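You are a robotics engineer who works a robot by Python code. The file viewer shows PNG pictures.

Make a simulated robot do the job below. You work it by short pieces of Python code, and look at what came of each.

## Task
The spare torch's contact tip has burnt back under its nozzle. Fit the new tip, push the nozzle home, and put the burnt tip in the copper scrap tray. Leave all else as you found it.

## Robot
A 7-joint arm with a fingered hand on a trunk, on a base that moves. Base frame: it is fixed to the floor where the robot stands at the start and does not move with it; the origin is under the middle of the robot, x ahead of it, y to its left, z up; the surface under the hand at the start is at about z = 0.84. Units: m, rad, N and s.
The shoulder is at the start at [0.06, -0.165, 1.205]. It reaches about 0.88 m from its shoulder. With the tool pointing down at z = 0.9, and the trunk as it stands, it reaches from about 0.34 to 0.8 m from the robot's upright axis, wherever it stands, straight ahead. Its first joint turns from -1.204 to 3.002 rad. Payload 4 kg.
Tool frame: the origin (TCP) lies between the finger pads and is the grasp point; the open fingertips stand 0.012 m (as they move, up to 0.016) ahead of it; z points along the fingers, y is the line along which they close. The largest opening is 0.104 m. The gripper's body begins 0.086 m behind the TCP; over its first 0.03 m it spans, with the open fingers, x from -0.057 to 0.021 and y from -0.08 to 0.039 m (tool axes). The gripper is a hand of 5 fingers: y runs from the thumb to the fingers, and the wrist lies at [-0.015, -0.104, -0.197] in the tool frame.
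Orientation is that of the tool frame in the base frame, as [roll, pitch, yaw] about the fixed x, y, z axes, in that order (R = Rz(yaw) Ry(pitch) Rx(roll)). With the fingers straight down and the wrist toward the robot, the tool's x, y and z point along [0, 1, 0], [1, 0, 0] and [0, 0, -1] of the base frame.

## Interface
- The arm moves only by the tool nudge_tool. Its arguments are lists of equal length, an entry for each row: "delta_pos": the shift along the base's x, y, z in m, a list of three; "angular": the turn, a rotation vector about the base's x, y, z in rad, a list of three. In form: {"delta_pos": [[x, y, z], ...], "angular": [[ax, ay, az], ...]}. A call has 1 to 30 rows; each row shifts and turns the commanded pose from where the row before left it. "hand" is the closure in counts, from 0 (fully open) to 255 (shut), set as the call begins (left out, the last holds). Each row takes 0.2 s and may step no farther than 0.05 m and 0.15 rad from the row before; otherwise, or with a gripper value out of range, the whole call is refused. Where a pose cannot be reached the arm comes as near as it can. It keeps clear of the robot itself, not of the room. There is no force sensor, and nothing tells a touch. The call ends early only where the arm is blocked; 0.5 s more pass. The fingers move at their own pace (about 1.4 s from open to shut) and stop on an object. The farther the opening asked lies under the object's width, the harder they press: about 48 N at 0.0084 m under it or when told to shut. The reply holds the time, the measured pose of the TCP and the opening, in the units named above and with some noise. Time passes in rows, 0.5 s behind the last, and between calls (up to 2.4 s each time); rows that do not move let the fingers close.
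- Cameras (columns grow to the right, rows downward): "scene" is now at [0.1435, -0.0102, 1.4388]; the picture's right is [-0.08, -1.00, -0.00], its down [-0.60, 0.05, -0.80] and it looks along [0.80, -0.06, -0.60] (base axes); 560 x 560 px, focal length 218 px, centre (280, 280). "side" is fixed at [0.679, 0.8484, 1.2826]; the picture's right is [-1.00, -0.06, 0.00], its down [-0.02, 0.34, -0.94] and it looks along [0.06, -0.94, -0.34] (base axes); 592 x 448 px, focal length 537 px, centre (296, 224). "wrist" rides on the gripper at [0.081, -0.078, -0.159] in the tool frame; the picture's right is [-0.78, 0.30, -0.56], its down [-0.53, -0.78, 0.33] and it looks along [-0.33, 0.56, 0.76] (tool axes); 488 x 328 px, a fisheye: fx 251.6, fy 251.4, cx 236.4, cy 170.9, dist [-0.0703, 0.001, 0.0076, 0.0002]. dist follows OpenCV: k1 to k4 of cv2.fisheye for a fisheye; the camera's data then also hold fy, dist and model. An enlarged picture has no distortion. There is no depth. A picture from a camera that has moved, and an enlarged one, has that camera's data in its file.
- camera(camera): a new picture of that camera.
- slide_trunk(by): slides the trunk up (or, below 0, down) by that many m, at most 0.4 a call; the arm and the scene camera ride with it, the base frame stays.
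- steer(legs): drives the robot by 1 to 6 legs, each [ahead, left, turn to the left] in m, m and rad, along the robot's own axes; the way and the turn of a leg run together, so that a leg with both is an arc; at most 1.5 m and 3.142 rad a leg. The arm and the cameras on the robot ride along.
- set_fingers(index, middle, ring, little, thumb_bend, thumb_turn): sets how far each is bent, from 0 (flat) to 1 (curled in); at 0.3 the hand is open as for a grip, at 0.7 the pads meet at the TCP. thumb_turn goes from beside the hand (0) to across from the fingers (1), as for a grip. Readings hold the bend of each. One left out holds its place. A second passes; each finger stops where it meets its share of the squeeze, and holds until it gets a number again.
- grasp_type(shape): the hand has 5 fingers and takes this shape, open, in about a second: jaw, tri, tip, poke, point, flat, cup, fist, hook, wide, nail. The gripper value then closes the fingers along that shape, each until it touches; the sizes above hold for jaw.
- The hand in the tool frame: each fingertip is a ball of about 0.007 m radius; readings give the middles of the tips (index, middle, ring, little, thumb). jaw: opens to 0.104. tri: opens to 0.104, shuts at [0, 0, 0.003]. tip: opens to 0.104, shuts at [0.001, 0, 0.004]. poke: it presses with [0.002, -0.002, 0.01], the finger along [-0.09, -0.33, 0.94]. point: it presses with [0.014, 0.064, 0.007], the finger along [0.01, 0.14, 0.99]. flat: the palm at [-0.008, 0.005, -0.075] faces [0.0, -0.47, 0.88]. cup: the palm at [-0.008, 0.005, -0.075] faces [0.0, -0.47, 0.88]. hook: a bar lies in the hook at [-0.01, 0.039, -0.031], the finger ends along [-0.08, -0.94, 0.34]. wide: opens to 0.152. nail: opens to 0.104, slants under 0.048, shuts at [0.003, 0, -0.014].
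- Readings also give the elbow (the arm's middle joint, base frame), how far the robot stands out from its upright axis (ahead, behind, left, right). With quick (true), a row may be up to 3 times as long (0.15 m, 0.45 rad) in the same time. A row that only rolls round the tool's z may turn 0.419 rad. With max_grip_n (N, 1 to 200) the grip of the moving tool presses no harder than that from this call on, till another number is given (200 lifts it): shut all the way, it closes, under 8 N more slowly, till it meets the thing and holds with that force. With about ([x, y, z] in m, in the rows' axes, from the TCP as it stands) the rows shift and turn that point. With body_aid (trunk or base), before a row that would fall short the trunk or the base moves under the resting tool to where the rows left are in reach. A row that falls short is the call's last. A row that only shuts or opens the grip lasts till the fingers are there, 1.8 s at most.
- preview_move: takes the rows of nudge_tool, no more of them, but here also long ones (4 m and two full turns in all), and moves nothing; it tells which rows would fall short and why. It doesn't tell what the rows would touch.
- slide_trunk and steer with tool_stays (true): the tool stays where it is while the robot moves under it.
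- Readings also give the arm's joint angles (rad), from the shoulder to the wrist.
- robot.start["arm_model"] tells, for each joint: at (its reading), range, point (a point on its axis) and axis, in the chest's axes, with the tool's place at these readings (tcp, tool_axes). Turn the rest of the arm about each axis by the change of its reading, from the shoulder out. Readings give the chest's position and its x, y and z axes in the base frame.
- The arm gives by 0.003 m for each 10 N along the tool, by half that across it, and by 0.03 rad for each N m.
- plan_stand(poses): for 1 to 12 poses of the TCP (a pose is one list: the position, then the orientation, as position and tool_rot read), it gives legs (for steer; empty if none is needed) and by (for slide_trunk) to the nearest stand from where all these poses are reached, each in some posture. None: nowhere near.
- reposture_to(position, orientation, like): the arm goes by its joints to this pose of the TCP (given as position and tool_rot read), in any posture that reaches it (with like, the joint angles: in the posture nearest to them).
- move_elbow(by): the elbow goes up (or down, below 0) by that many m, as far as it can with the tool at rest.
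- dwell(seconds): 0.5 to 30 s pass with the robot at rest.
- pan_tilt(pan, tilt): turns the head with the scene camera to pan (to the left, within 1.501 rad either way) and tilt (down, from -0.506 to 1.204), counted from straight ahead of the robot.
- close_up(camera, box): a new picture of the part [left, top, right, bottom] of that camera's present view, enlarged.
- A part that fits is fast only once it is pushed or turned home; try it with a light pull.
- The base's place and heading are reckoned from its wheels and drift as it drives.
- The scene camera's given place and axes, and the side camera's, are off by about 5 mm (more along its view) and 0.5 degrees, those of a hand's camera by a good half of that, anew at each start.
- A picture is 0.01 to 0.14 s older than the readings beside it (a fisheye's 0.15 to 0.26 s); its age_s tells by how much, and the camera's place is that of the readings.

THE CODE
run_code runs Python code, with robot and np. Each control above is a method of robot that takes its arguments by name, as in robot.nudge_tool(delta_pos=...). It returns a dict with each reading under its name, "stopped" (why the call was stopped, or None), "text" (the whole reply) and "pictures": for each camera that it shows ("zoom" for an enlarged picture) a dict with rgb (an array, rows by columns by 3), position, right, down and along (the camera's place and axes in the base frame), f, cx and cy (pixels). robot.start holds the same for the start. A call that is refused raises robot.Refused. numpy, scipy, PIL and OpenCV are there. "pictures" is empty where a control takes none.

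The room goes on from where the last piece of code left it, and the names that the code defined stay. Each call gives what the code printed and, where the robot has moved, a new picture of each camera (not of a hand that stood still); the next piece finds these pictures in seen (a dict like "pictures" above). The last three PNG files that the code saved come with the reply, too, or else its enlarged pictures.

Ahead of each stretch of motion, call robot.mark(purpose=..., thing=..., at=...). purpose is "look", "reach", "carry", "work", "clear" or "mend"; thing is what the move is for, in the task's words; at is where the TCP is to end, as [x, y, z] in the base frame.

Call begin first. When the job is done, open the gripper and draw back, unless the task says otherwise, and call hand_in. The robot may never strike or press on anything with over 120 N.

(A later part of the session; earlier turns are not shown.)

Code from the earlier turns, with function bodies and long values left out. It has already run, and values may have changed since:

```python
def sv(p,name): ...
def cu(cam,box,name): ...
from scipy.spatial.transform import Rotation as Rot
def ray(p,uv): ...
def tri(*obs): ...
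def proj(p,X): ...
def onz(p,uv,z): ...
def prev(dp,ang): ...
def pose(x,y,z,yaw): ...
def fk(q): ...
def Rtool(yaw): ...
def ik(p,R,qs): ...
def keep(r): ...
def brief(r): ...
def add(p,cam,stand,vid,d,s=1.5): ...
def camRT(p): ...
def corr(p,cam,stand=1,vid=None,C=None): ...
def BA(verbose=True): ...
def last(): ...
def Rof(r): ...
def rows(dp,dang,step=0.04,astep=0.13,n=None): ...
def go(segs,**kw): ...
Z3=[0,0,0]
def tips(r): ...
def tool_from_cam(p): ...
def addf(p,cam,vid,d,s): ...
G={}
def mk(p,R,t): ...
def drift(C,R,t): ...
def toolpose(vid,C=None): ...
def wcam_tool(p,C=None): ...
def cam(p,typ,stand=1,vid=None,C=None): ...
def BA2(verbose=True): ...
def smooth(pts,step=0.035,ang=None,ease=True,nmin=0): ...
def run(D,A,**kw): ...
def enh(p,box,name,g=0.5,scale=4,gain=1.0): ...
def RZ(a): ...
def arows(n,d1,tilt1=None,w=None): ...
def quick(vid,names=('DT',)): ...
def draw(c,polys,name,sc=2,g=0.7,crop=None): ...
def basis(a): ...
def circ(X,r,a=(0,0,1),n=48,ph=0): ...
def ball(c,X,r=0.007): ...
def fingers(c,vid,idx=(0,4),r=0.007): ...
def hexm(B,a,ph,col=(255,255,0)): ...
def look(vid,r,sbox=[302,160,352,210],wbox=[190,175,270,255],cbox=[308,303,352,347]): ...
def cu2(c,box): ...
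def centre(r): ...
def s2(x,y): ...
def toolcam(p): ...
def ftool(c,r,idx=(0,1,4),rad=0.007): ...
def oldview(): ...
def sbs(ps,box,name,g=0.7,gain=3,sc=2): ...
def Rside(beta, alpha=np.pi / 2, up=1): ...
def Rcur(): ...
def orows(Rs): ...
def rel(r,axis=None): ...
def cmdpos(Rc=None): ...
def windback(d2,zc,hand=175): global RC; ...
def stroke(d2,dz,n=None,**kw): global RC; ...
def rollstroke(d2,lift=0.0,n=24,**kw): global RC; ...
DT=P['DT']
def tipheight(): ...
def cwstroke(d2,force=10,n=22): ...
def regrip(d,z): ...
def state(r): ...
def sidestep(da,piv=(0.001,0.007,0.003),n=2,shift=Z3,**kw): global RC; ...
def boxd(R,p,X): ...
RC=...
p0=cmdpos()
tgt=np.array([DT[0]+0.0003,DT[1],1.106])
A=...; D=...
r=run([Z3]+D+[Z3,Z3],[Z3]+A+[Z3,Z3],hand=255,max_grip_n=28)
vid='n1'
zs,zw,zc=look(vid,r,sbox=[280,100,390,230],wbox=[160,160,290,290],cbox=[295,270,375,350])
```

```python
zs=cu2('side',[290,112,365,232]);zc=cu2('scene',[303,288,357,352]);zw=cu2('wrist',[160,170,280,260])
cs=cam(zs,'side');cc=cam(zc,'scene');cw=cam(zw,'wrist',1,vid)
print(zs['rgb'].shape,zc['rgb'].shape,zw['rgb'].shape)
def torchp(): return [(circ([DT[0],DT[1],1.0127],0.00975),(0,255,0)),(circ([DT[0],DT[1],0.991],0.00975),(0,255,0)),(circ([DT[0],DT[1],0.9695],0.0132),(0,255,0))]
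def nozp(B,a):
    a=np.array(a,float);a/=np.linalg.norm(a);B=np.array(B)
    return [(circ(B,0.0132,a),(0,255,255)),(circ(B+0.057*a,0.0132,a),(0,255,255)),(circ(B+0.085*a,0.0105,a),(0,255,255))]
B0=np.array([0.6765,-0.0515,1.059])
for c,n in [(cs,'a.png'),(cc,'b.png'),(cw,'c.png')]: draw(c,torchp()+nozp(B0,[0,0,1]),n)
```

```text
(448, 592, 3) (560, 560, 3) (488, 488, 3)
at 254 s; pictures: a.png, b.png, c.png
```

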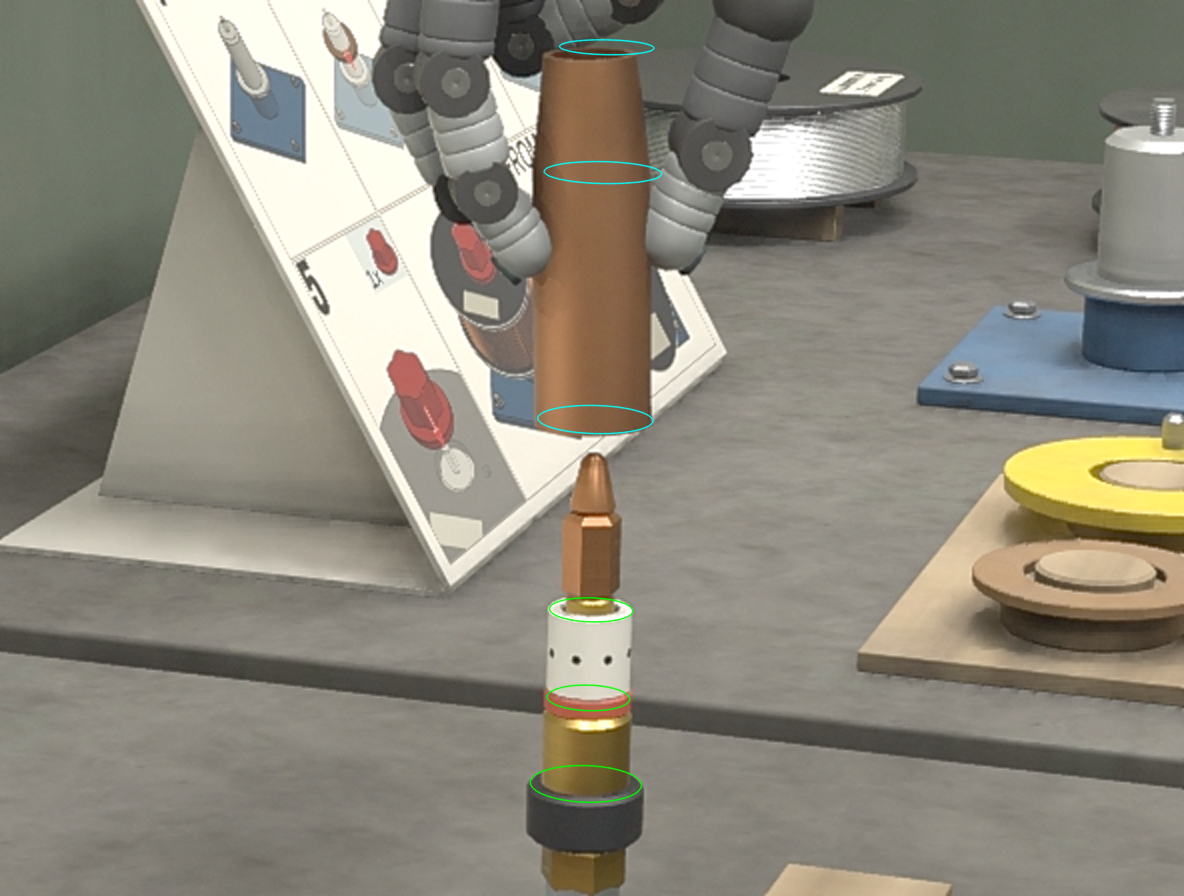

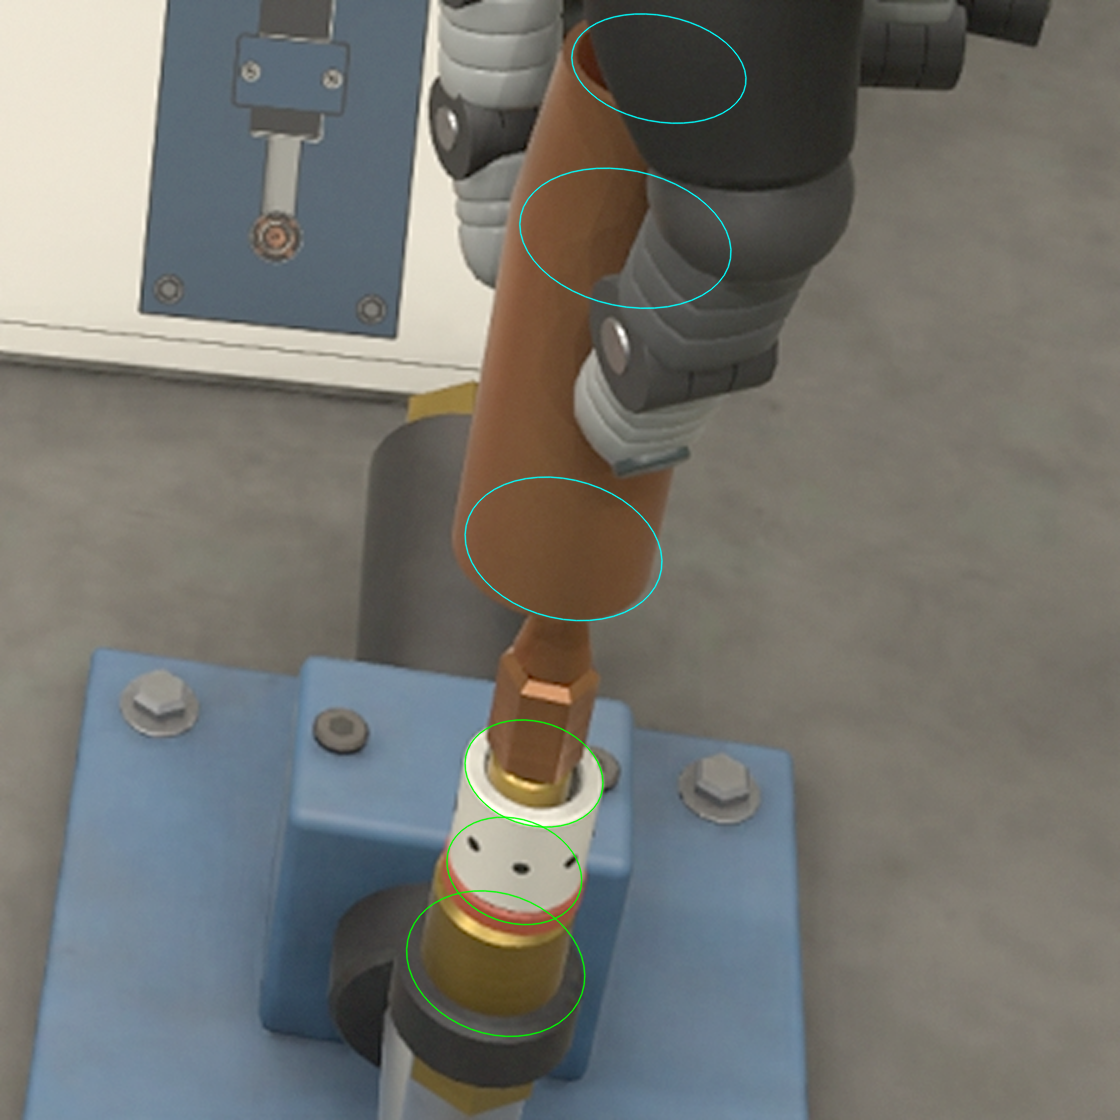

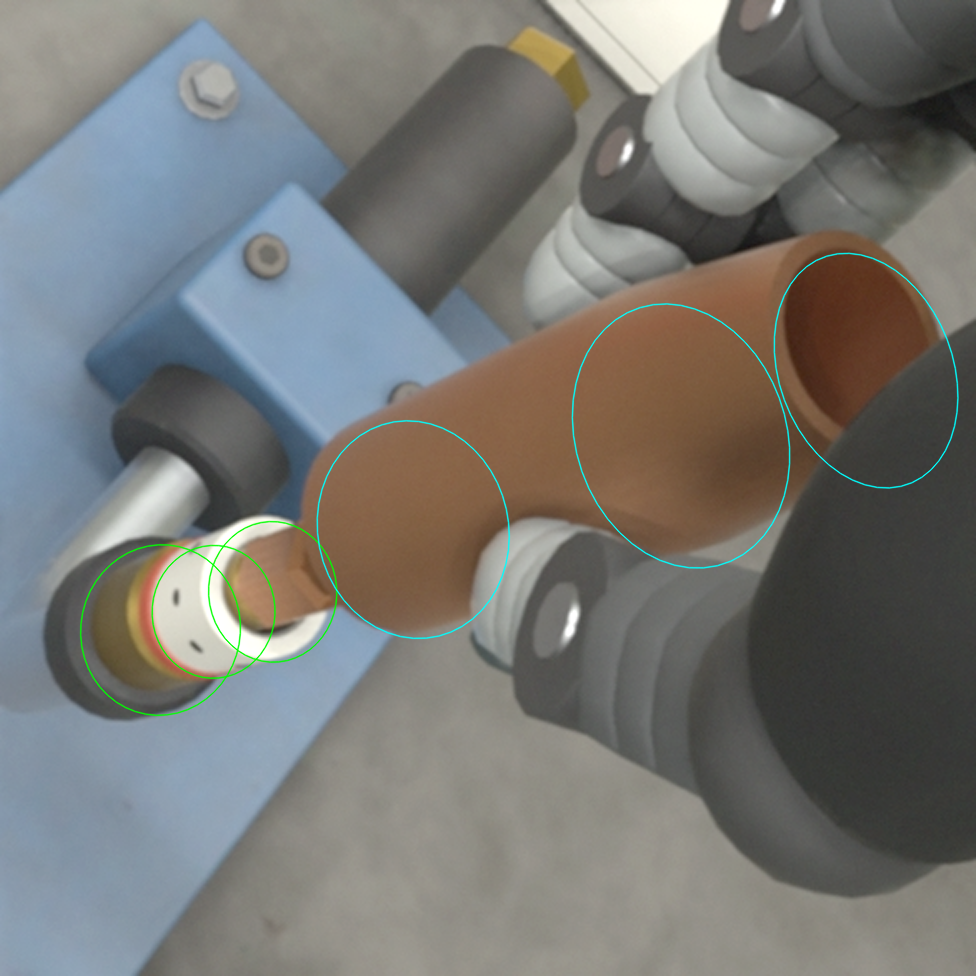

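```python
from scipy.optimize import least_squares
def edge(c,p,q,n=60):
    im=np.asarray(c['rgb']).astype(float)
    from scipy.ndimage import map_coordinates
    t=np.linspace(0,1,n);U=np.outer(1-t,p)+np.outer(t,q)
    v=np.array([map_coordinates(im[...,k],[U[:,1]-0.5,U[:,0]-0.5],order=1) for k in range(3)]).T
    g=np.linalg.norm(np.gradient(v,axis=0),axis=1);g=np.convolve(g,np.ones(5)/5,'same');i=g.argmax();return U[i]
def fitnoz(obs,x0,r0=0.0132,rt=0.0105):
    def res(x):
        B=x[:3];a=np.array([x[3],x[4],1.]);a/=np.linalg.norm(a);o_=[]
        for c,kind,uv,w in obs:
            o,d=ray(c,uv)
            if kind=='s':
                n=np.cross(d,a);n/=np.linalg.norm(n);o_.append(w*(abs((o-B)@n)-x[5]))
            else:
                C=B+(0.085*a if kind=='t' else 0);X=o+d*((C-o)@a)/(d@a)
                o_.append(w*(np.linalg.norm(X-C)-(rt if kind=='t' else x[5]))*max(abs(d@a),0.4))
        return np.array(o_)*1000
    s=least_squares(res,np.r_[x0,0,0,r0],x_scale=[1e-3]*3+[0.01]*2+[1e-3]);return s.x,np.round(s.fun,2)
h=lambda u:(u[0]/2,u[1]/2)
obs=[(cs,'s',h(u),1) for u in [(535,185),(535,400),(649,185),(652,400)]]+[(cs,'b',h((592,436)),1),(cs,'t',h((543,55)),1),(cs,'t',h((638,55)),1)]
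obs+=[(cc,'s',h(u),1) for u in [(455,520),(479,380),(508,230),(661,535),(672,475)]]+[(cc,'b',h((555,617)),1),(cc,'t',h((563,55)),1)]
x,f=fitnoz(obs,B0);print(x,f)
obs2=obs+[(cw,'s',h(u),0.6) for u in [(360,420),(480,360),(600,302),(660,556)]]+[(cw,'b',h((302,520)),.6),(cw,'b',h((400,634)),.6),(cw,'t',h((830,230)),.6),(cw,'t',h((773,320)),.6)]
x2,f=fitnoz(obs2,B0);print(x2,f)
for c,n in [(cs,'a.png'),(cc,'b.png'),(cw,'c.png')]: draw(c,torchp()+nozp(x[:3],[x[3],x[4],1]),n)
print(cmdpos())
```

```text
[ 0.677  -0.0504  1.0582  0.0321 -0.0068  0.0132] [-0.31  0.04 -0.44  0.37 -0.7   0.5   0.61  0.4   0.31 -0.2   0.24  0.05
 -0.26 -0.15]
[ 0.677  -0.0503  1.0582  0.0327 -0.0087  0.0132] [-0.33  0.04 -0.5   0.27 -0.77  0.49  0.61  0.25  0.19 -0.27  0.3   0.08
 -0.35 -0.14  0.19  0.19  0.08 -0.16  0.42  0.22 -0.16  0.1 ]
[ 0.6761 -0.0541  1.1056]
at 254 s; pictures: scene, wrist, side, a.png, b.png, c.png
```

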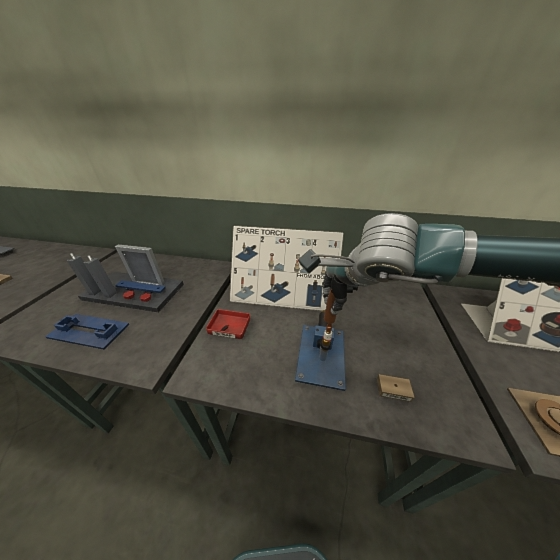

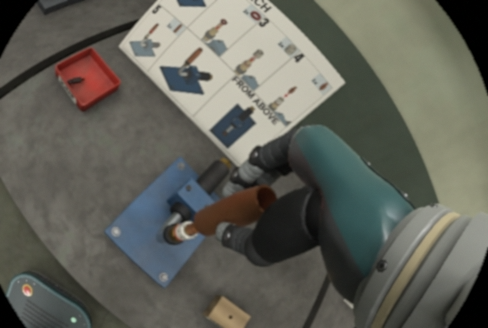

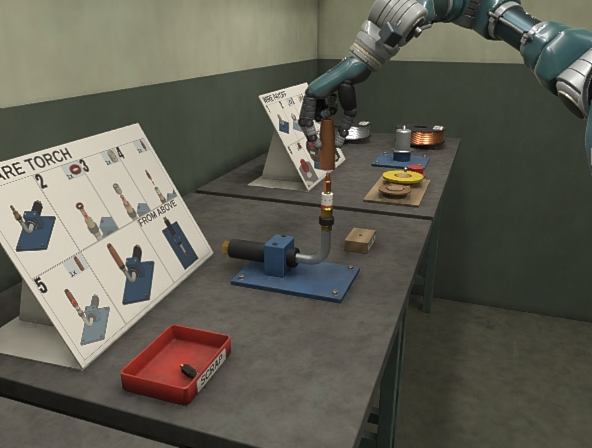

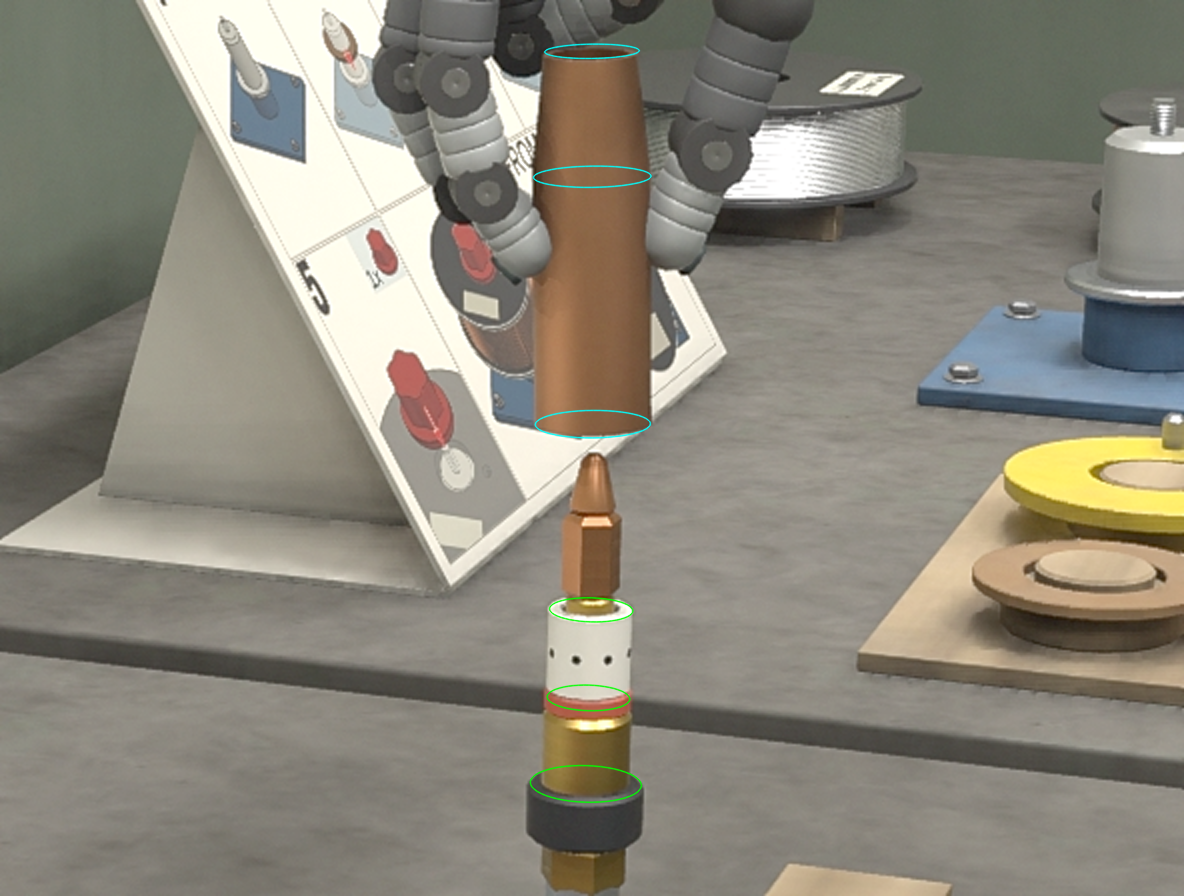

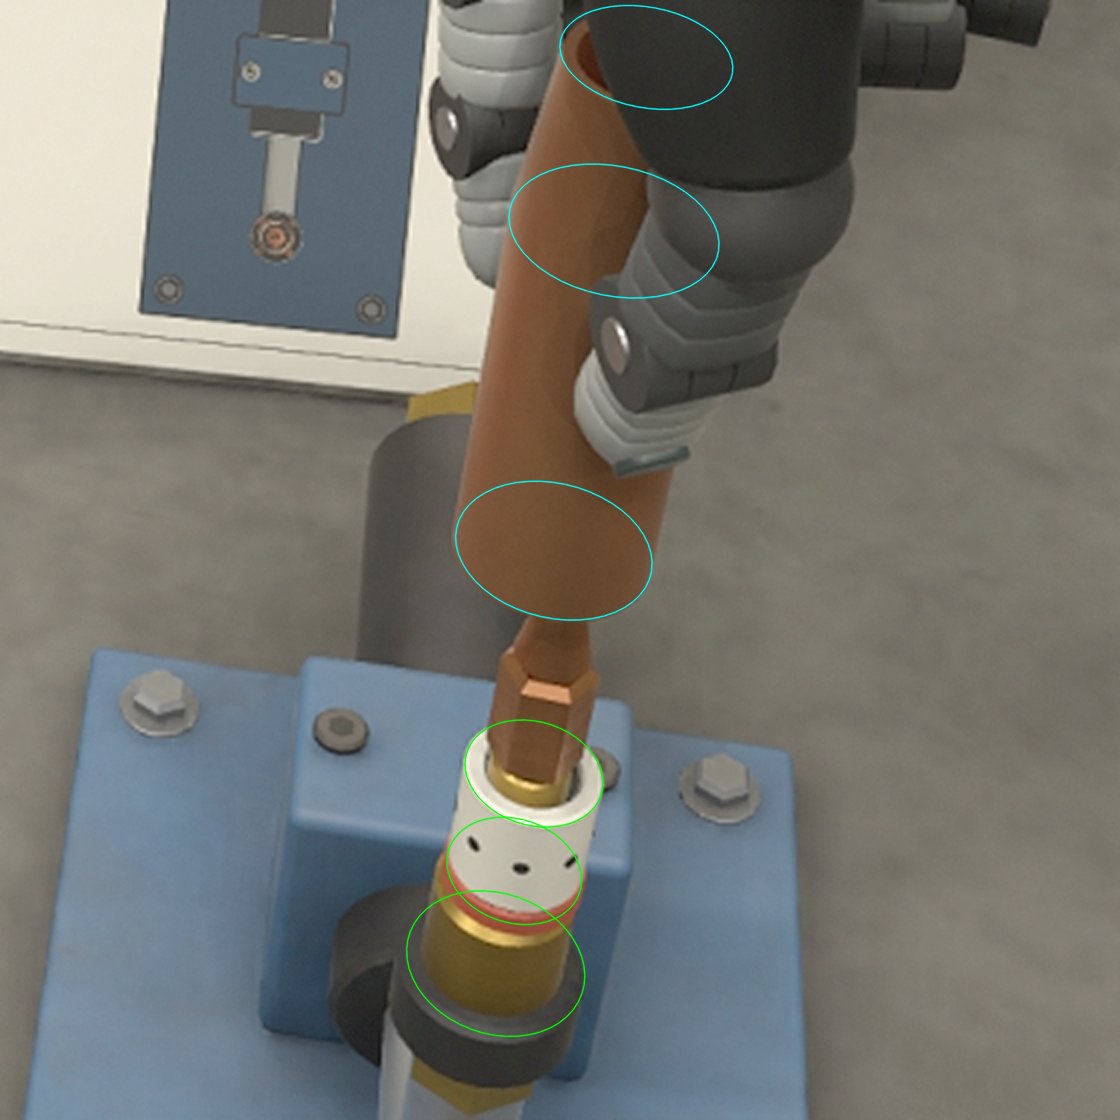

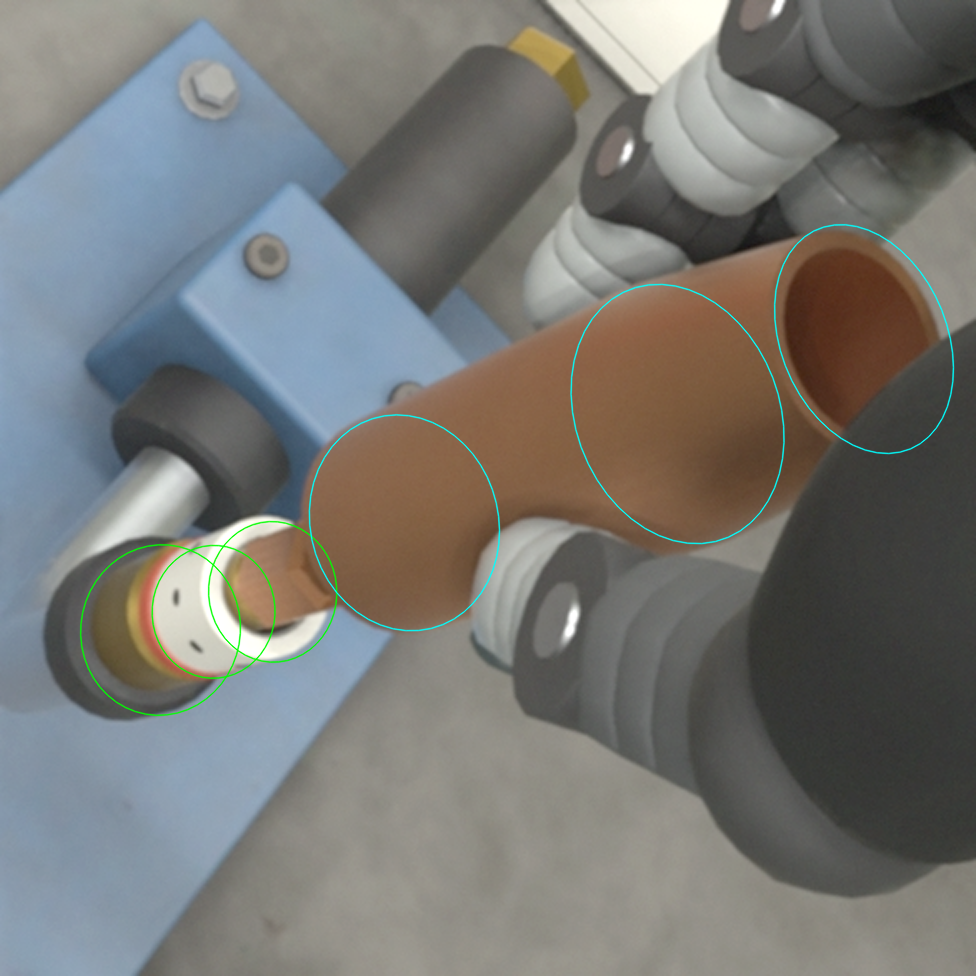

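```python
p0=np.array([DT[0]+0.0003,DT[1],1.106]);tgt=np.array([0.6744,-0.0544,1.064])
w=np.array([-0.007,-0.032,0])
D,A=smooth([p0,[tgt[0],tgt[1],1.092],tgt],step=0.012,nmin=6)
n=len(D);A=[(w*k).tolist() for k in [0.4,0.4,0.2]+[0]*(n-3)]
r=run(D+[Z3,Z3],A+[Z3,Z3]);PC=tgt.copy();RC=Rot.from_rotvec(w).as_matrix()@RC
vid='n2';G['views'][vid]=np.zeros(6)
zs,zw,zc=look(vid,r,sbox=[290,132,365,232],wbox=[160,170,280,260],cbox=[305,300,353,352])
cs=cam(zs,'side');cc=cam(zc,'scene');cw=cam(zw,'wrist',1,vid)
B1=np.array(r['position'])+[0.0017,0.0009,-0.0458];print(B1)
for c,n in [(cs,'a.png'),(cc,'b.png'),(cw,'c.png')]: draw(c,torchp()+nozp(B1,[0,0,1]),n)
```

```text
stopped None
time_s 255.9
position [0.6735, -0.0548, 1.0652]
tool_rot [3.111, 0.008, 1.569]
width 0.0165
bend [0.62, 0.64, 1.0, 1.0, 0.62, 1.0]
fingertips [[0.0082, 0.017, 0.0038], [-0.01, 0.0144, 0.0026], [-0.0251, -0.0037, -0.0666], [-0.0368, -0.0062, -0.0706], [0.0014, -0.0157, 0.0023]]
joint angles [2.26, 1.012, -2.164, 2.251, -1.962, 1.133, -1.82]
[ 0.6752 -0.0539  1.0194]
at 256 s; pictures: scene, wrist, side, a.png, b.png, c.png
```

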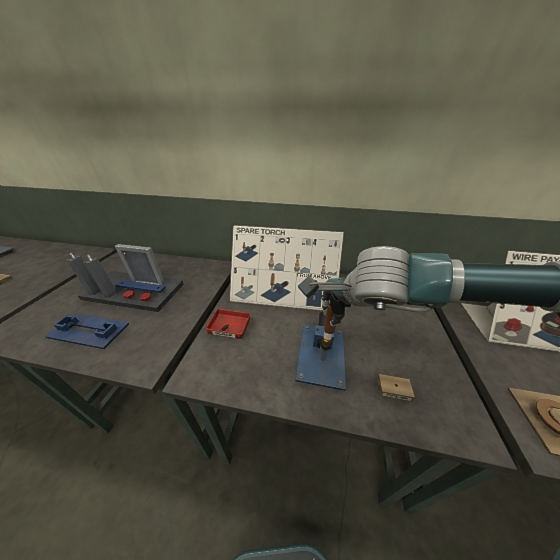

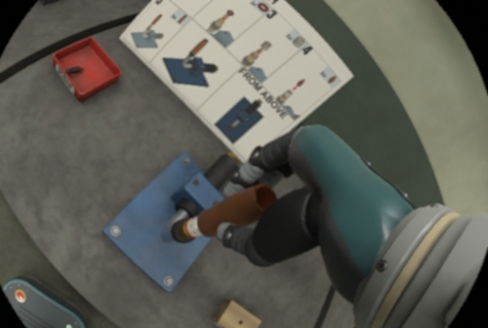

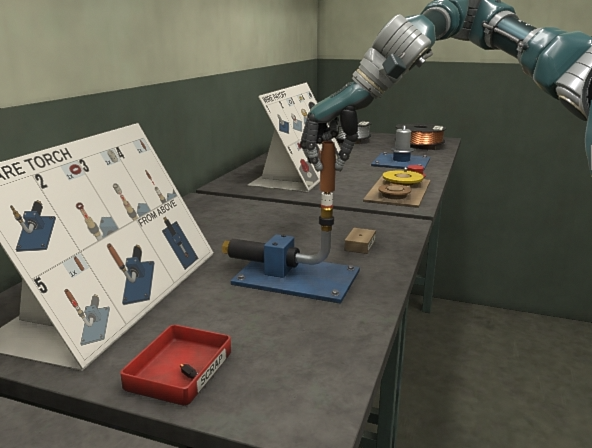

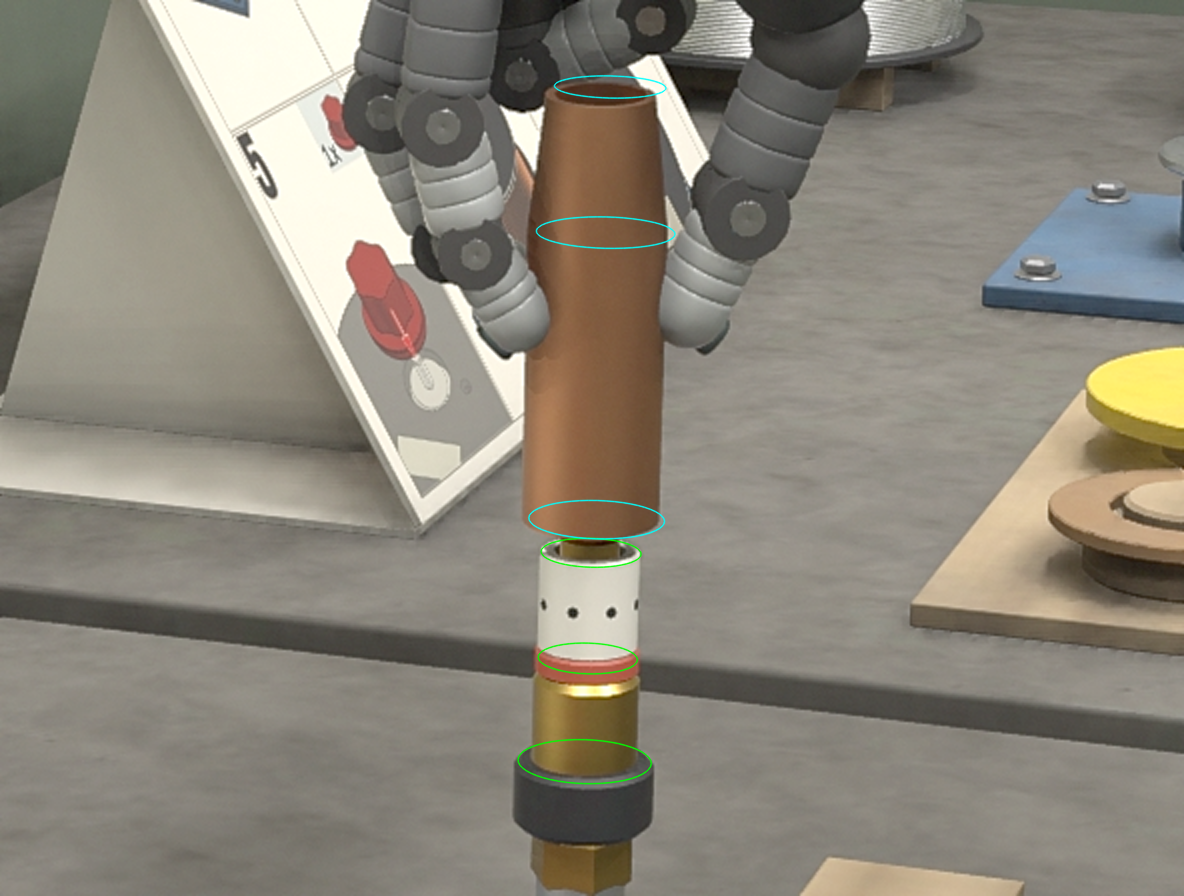

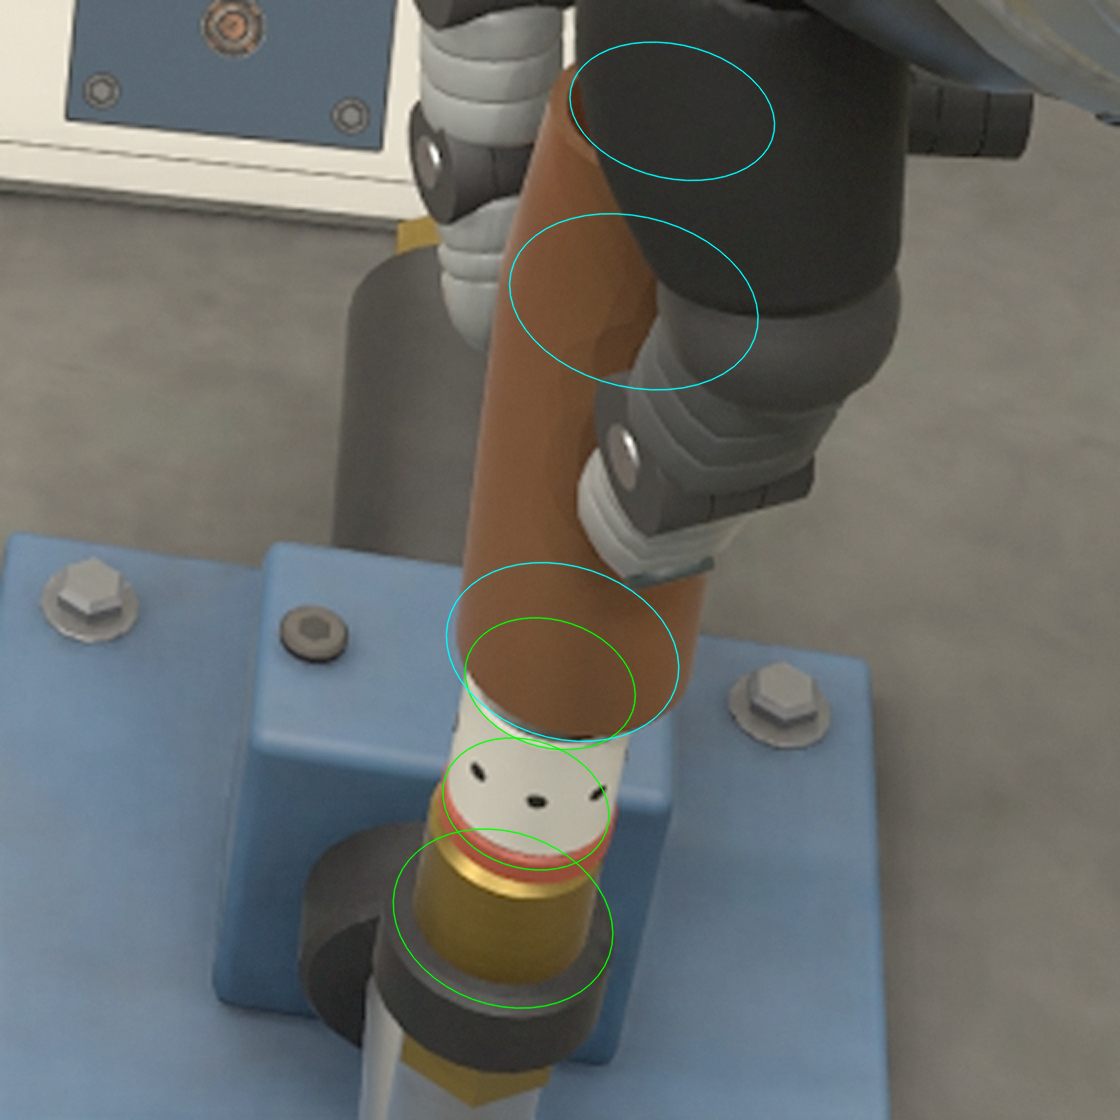

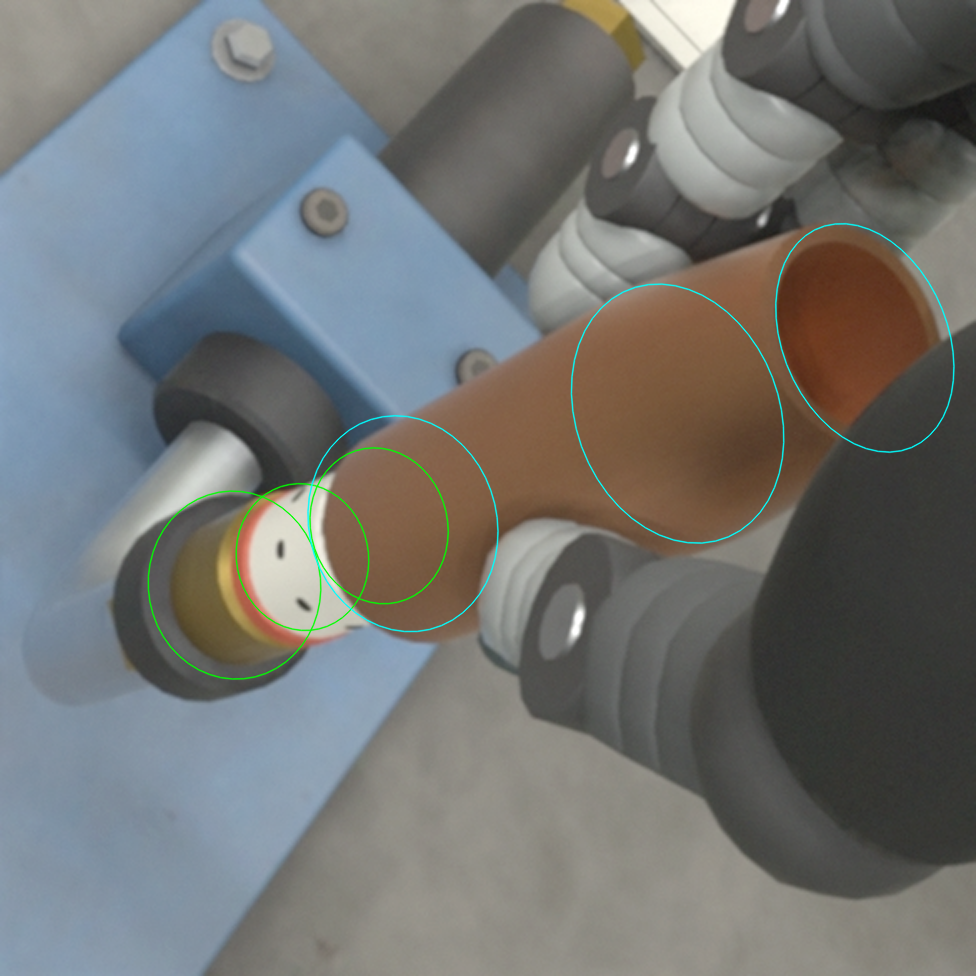

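```python
obs=[(cs,'s',h(u),1) for u in [(527,250),(523,510),(666,250),(660,510)]]+[(cs,'b',h((592,540)),1),(cs,'t',h((546,93)),1),(cs,'t',h((656,95)),1)]
obs+=[(cc,'s',h(u),1) for u in [(458,620),(478,450),(500,285),(690,675),(705,590)]]+[(cc,'b',h((580,739)),1),(cc,'t',h((551,100)),1)]
x,f=fitnoz(obs,B1);print(x,f)
obs2=obs+[(cw,'s',h(u),0.6) for u in [(400,420),(520,352),(620,298),(670,556)]]+[(cw,'b',h((324,530)),.6),(cw,'b',h((420,641)),.6),(cw,'t',h((830,225)),.6),(cw,'t',h((768,315)),.6)]
x2,f=fitnoz(obs2,B1);print(x2,f)
# torch axis in the same pictures
def fitax(obs,z):
    def res(x):
        o_=[]
        for c,uv in obs:
            o,d=ray(c,uv);n=np.cross(d,[0,0,1.]);n/=np.linalg.norm(n);o_.append(abs((o-np.array([x[0],x[1],z]))@n)-x[2])
        return np.array(o_)*1000
    s=least_squares(res,[DT[0],DT[1],0.01],x_scale=1e-3);return s.x,np.round(s.fun,2)
print(fitax([(cs,h((539,590))),(cs,h((640,590))),(cc,h((455,730))),(cc,h((624,760)))],1.0))
print(fitax([(cs,h((532,730))),(cs,h((637,730))),(cc,h((420,870))),(cc,h((595,910)))],0.98))
for c,n in [(cs,'a.png'),(cc,'b.png')]: draw(c,torchp()+nozp(x[:3],[x[3],x[4],1]),n)
```

```text
[ 0.6762 -0.0556  1.019   0.0106  0.0361  0.0133] [ 0.01  0.08 -0.17 -0.06 -0.23 -0.04  0.16 -0.03  0.09 -0.07 -0.03  0.03
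  0.33  0.06]
[ 0.6761 -0.0558  1.0188  0.0079  0.0322  0.0133] [ 0.28  0.19 -0.34 -0.09 -0.26  0.09  0.03  0.21  0.46  0.41 -0.18 -0.18
  0.23  0.42 -0.67 -0.63 -0.75  0.44 -0.25  0.52 -0.68  0.01]
(array([ 0.6762, -0.0538,  0.0098]), array([ 0.05,  0.05, -0.05, -0.05]))
(array([ 0.6763, -0.0536,  0.0104]), array([-0.07, -0.08,  0.07,  0.07]))
at 256 s; pictures: a.png, b.png
```

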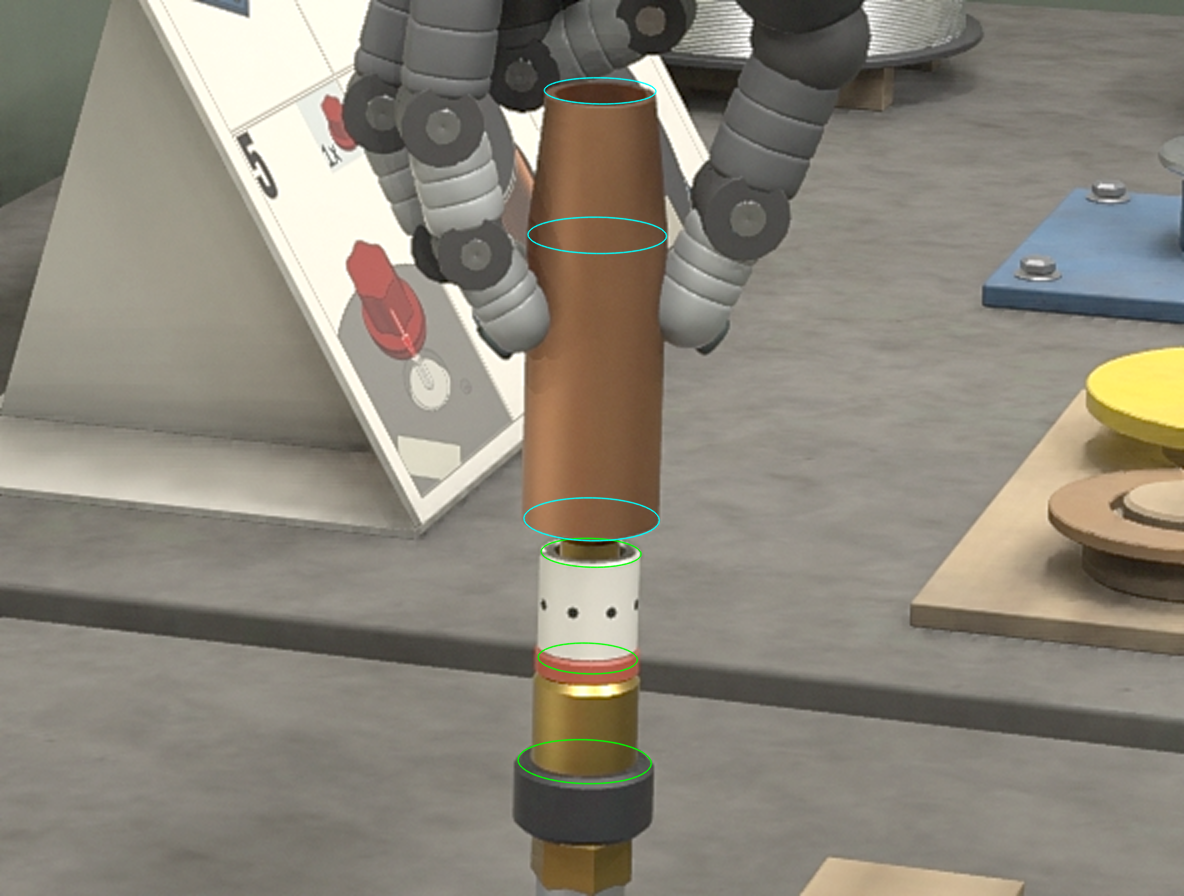

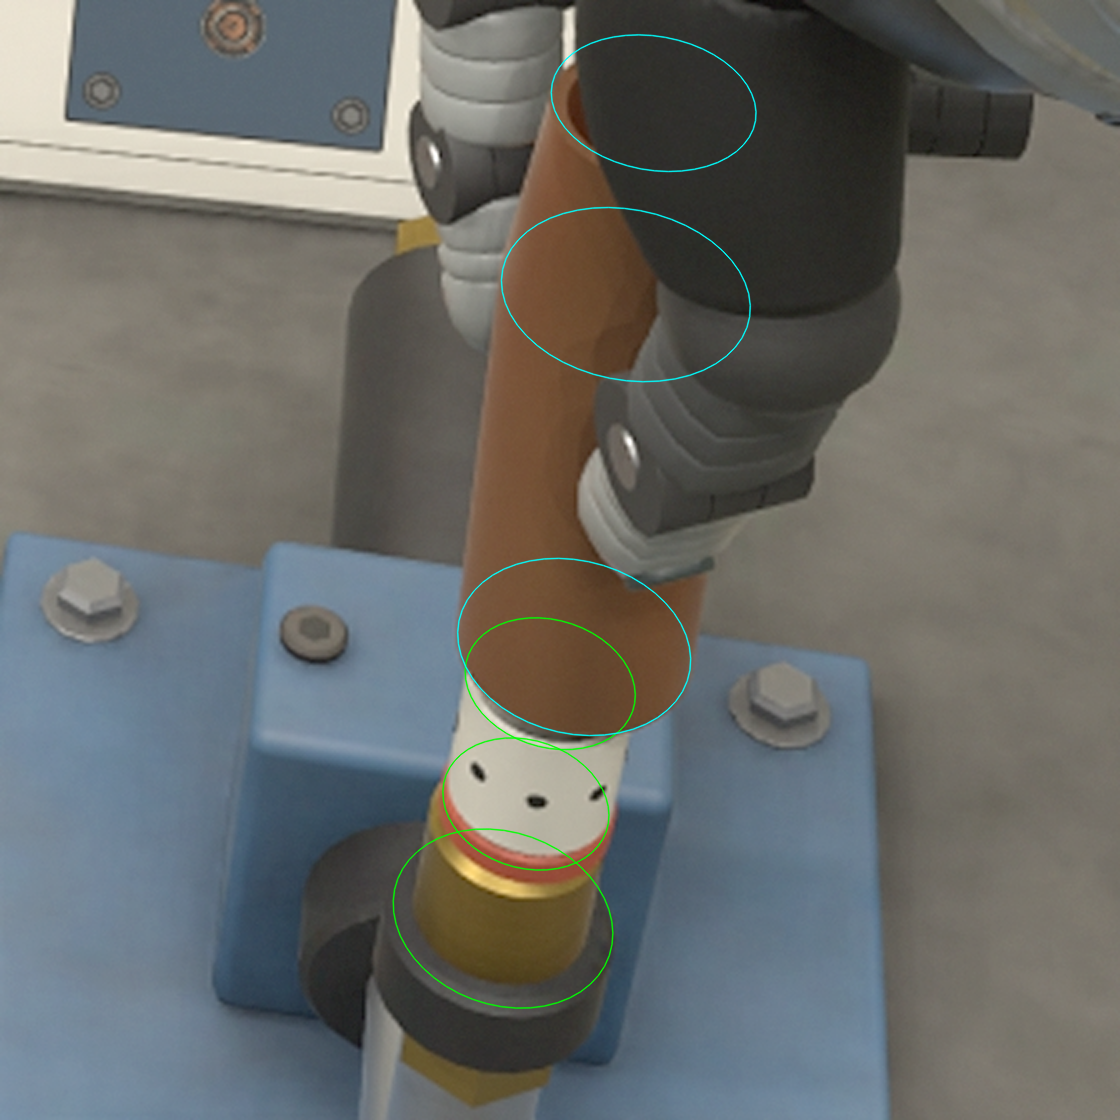

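```python
w=np.array([0.035,-0.010,0])
D=[[-0.0002,0.0003,-0.0005],[-0.0001,0.0002,-0.001],[0,0,-0.002],[0,0,-0.003],[0,0,-0.004],[0,0,-0.004]]
A=[(w*0.6).tolist(),(w*0.4).tolist()]+[Z3]*4
r=run(D+[Z3],A+[Z3]);PC=PC+np.sum(D,0);RC=Rot.from_rotvec(w).as_matrix()@RC;print(PC)
vid='n3';G['views'][vid]=np.zeros(6)
zs,zw,zc=look(vid,r,sbox=[290,138,365,232],wbox=[160,170,280,260],cbox=[305,302,353,352])
cs=cam(zs,'side');cc=cam(zc,'scene');cw=cam(zw,'wrist',1,vid)
B1=np.array([0.6762,-0.0537,r['position'][2]-0.0462]);print(B1)
for c,n in [(cs,'a.png'),(cc,'b.png'),(cw,'c.png')]: draw(c,nozp(B1,[0,0,1]),n)
```

```text
stopped None
time_s 257.4
position [0.6732, -0.0543, 1.049]
tool_rot [3.101, -0.028, 1.571]
width 0.0161
bend [0.63, 0.64, 1.0, 1.0, 0.63, 1.0]
fingertips [[0.007, 0.0159, 0.0035], [-0.0099, 0.0161, 0.0026], [-0.0251, -0.0037, -0.0666], [-0.0368, -0.0062, -0.0706], [-0.0003, -0.016, 0.0027]]
joint angles [2.217, 1.045, -2.175, 2.269, -2.03, 1.093, -1.787]
[ 0.6741 -0.0539  1.0495]
[ 0.6762 -0.0537  1.0028]
at 257 s; pictures: scene, wrist, side, a.png, b.png, c.png
```

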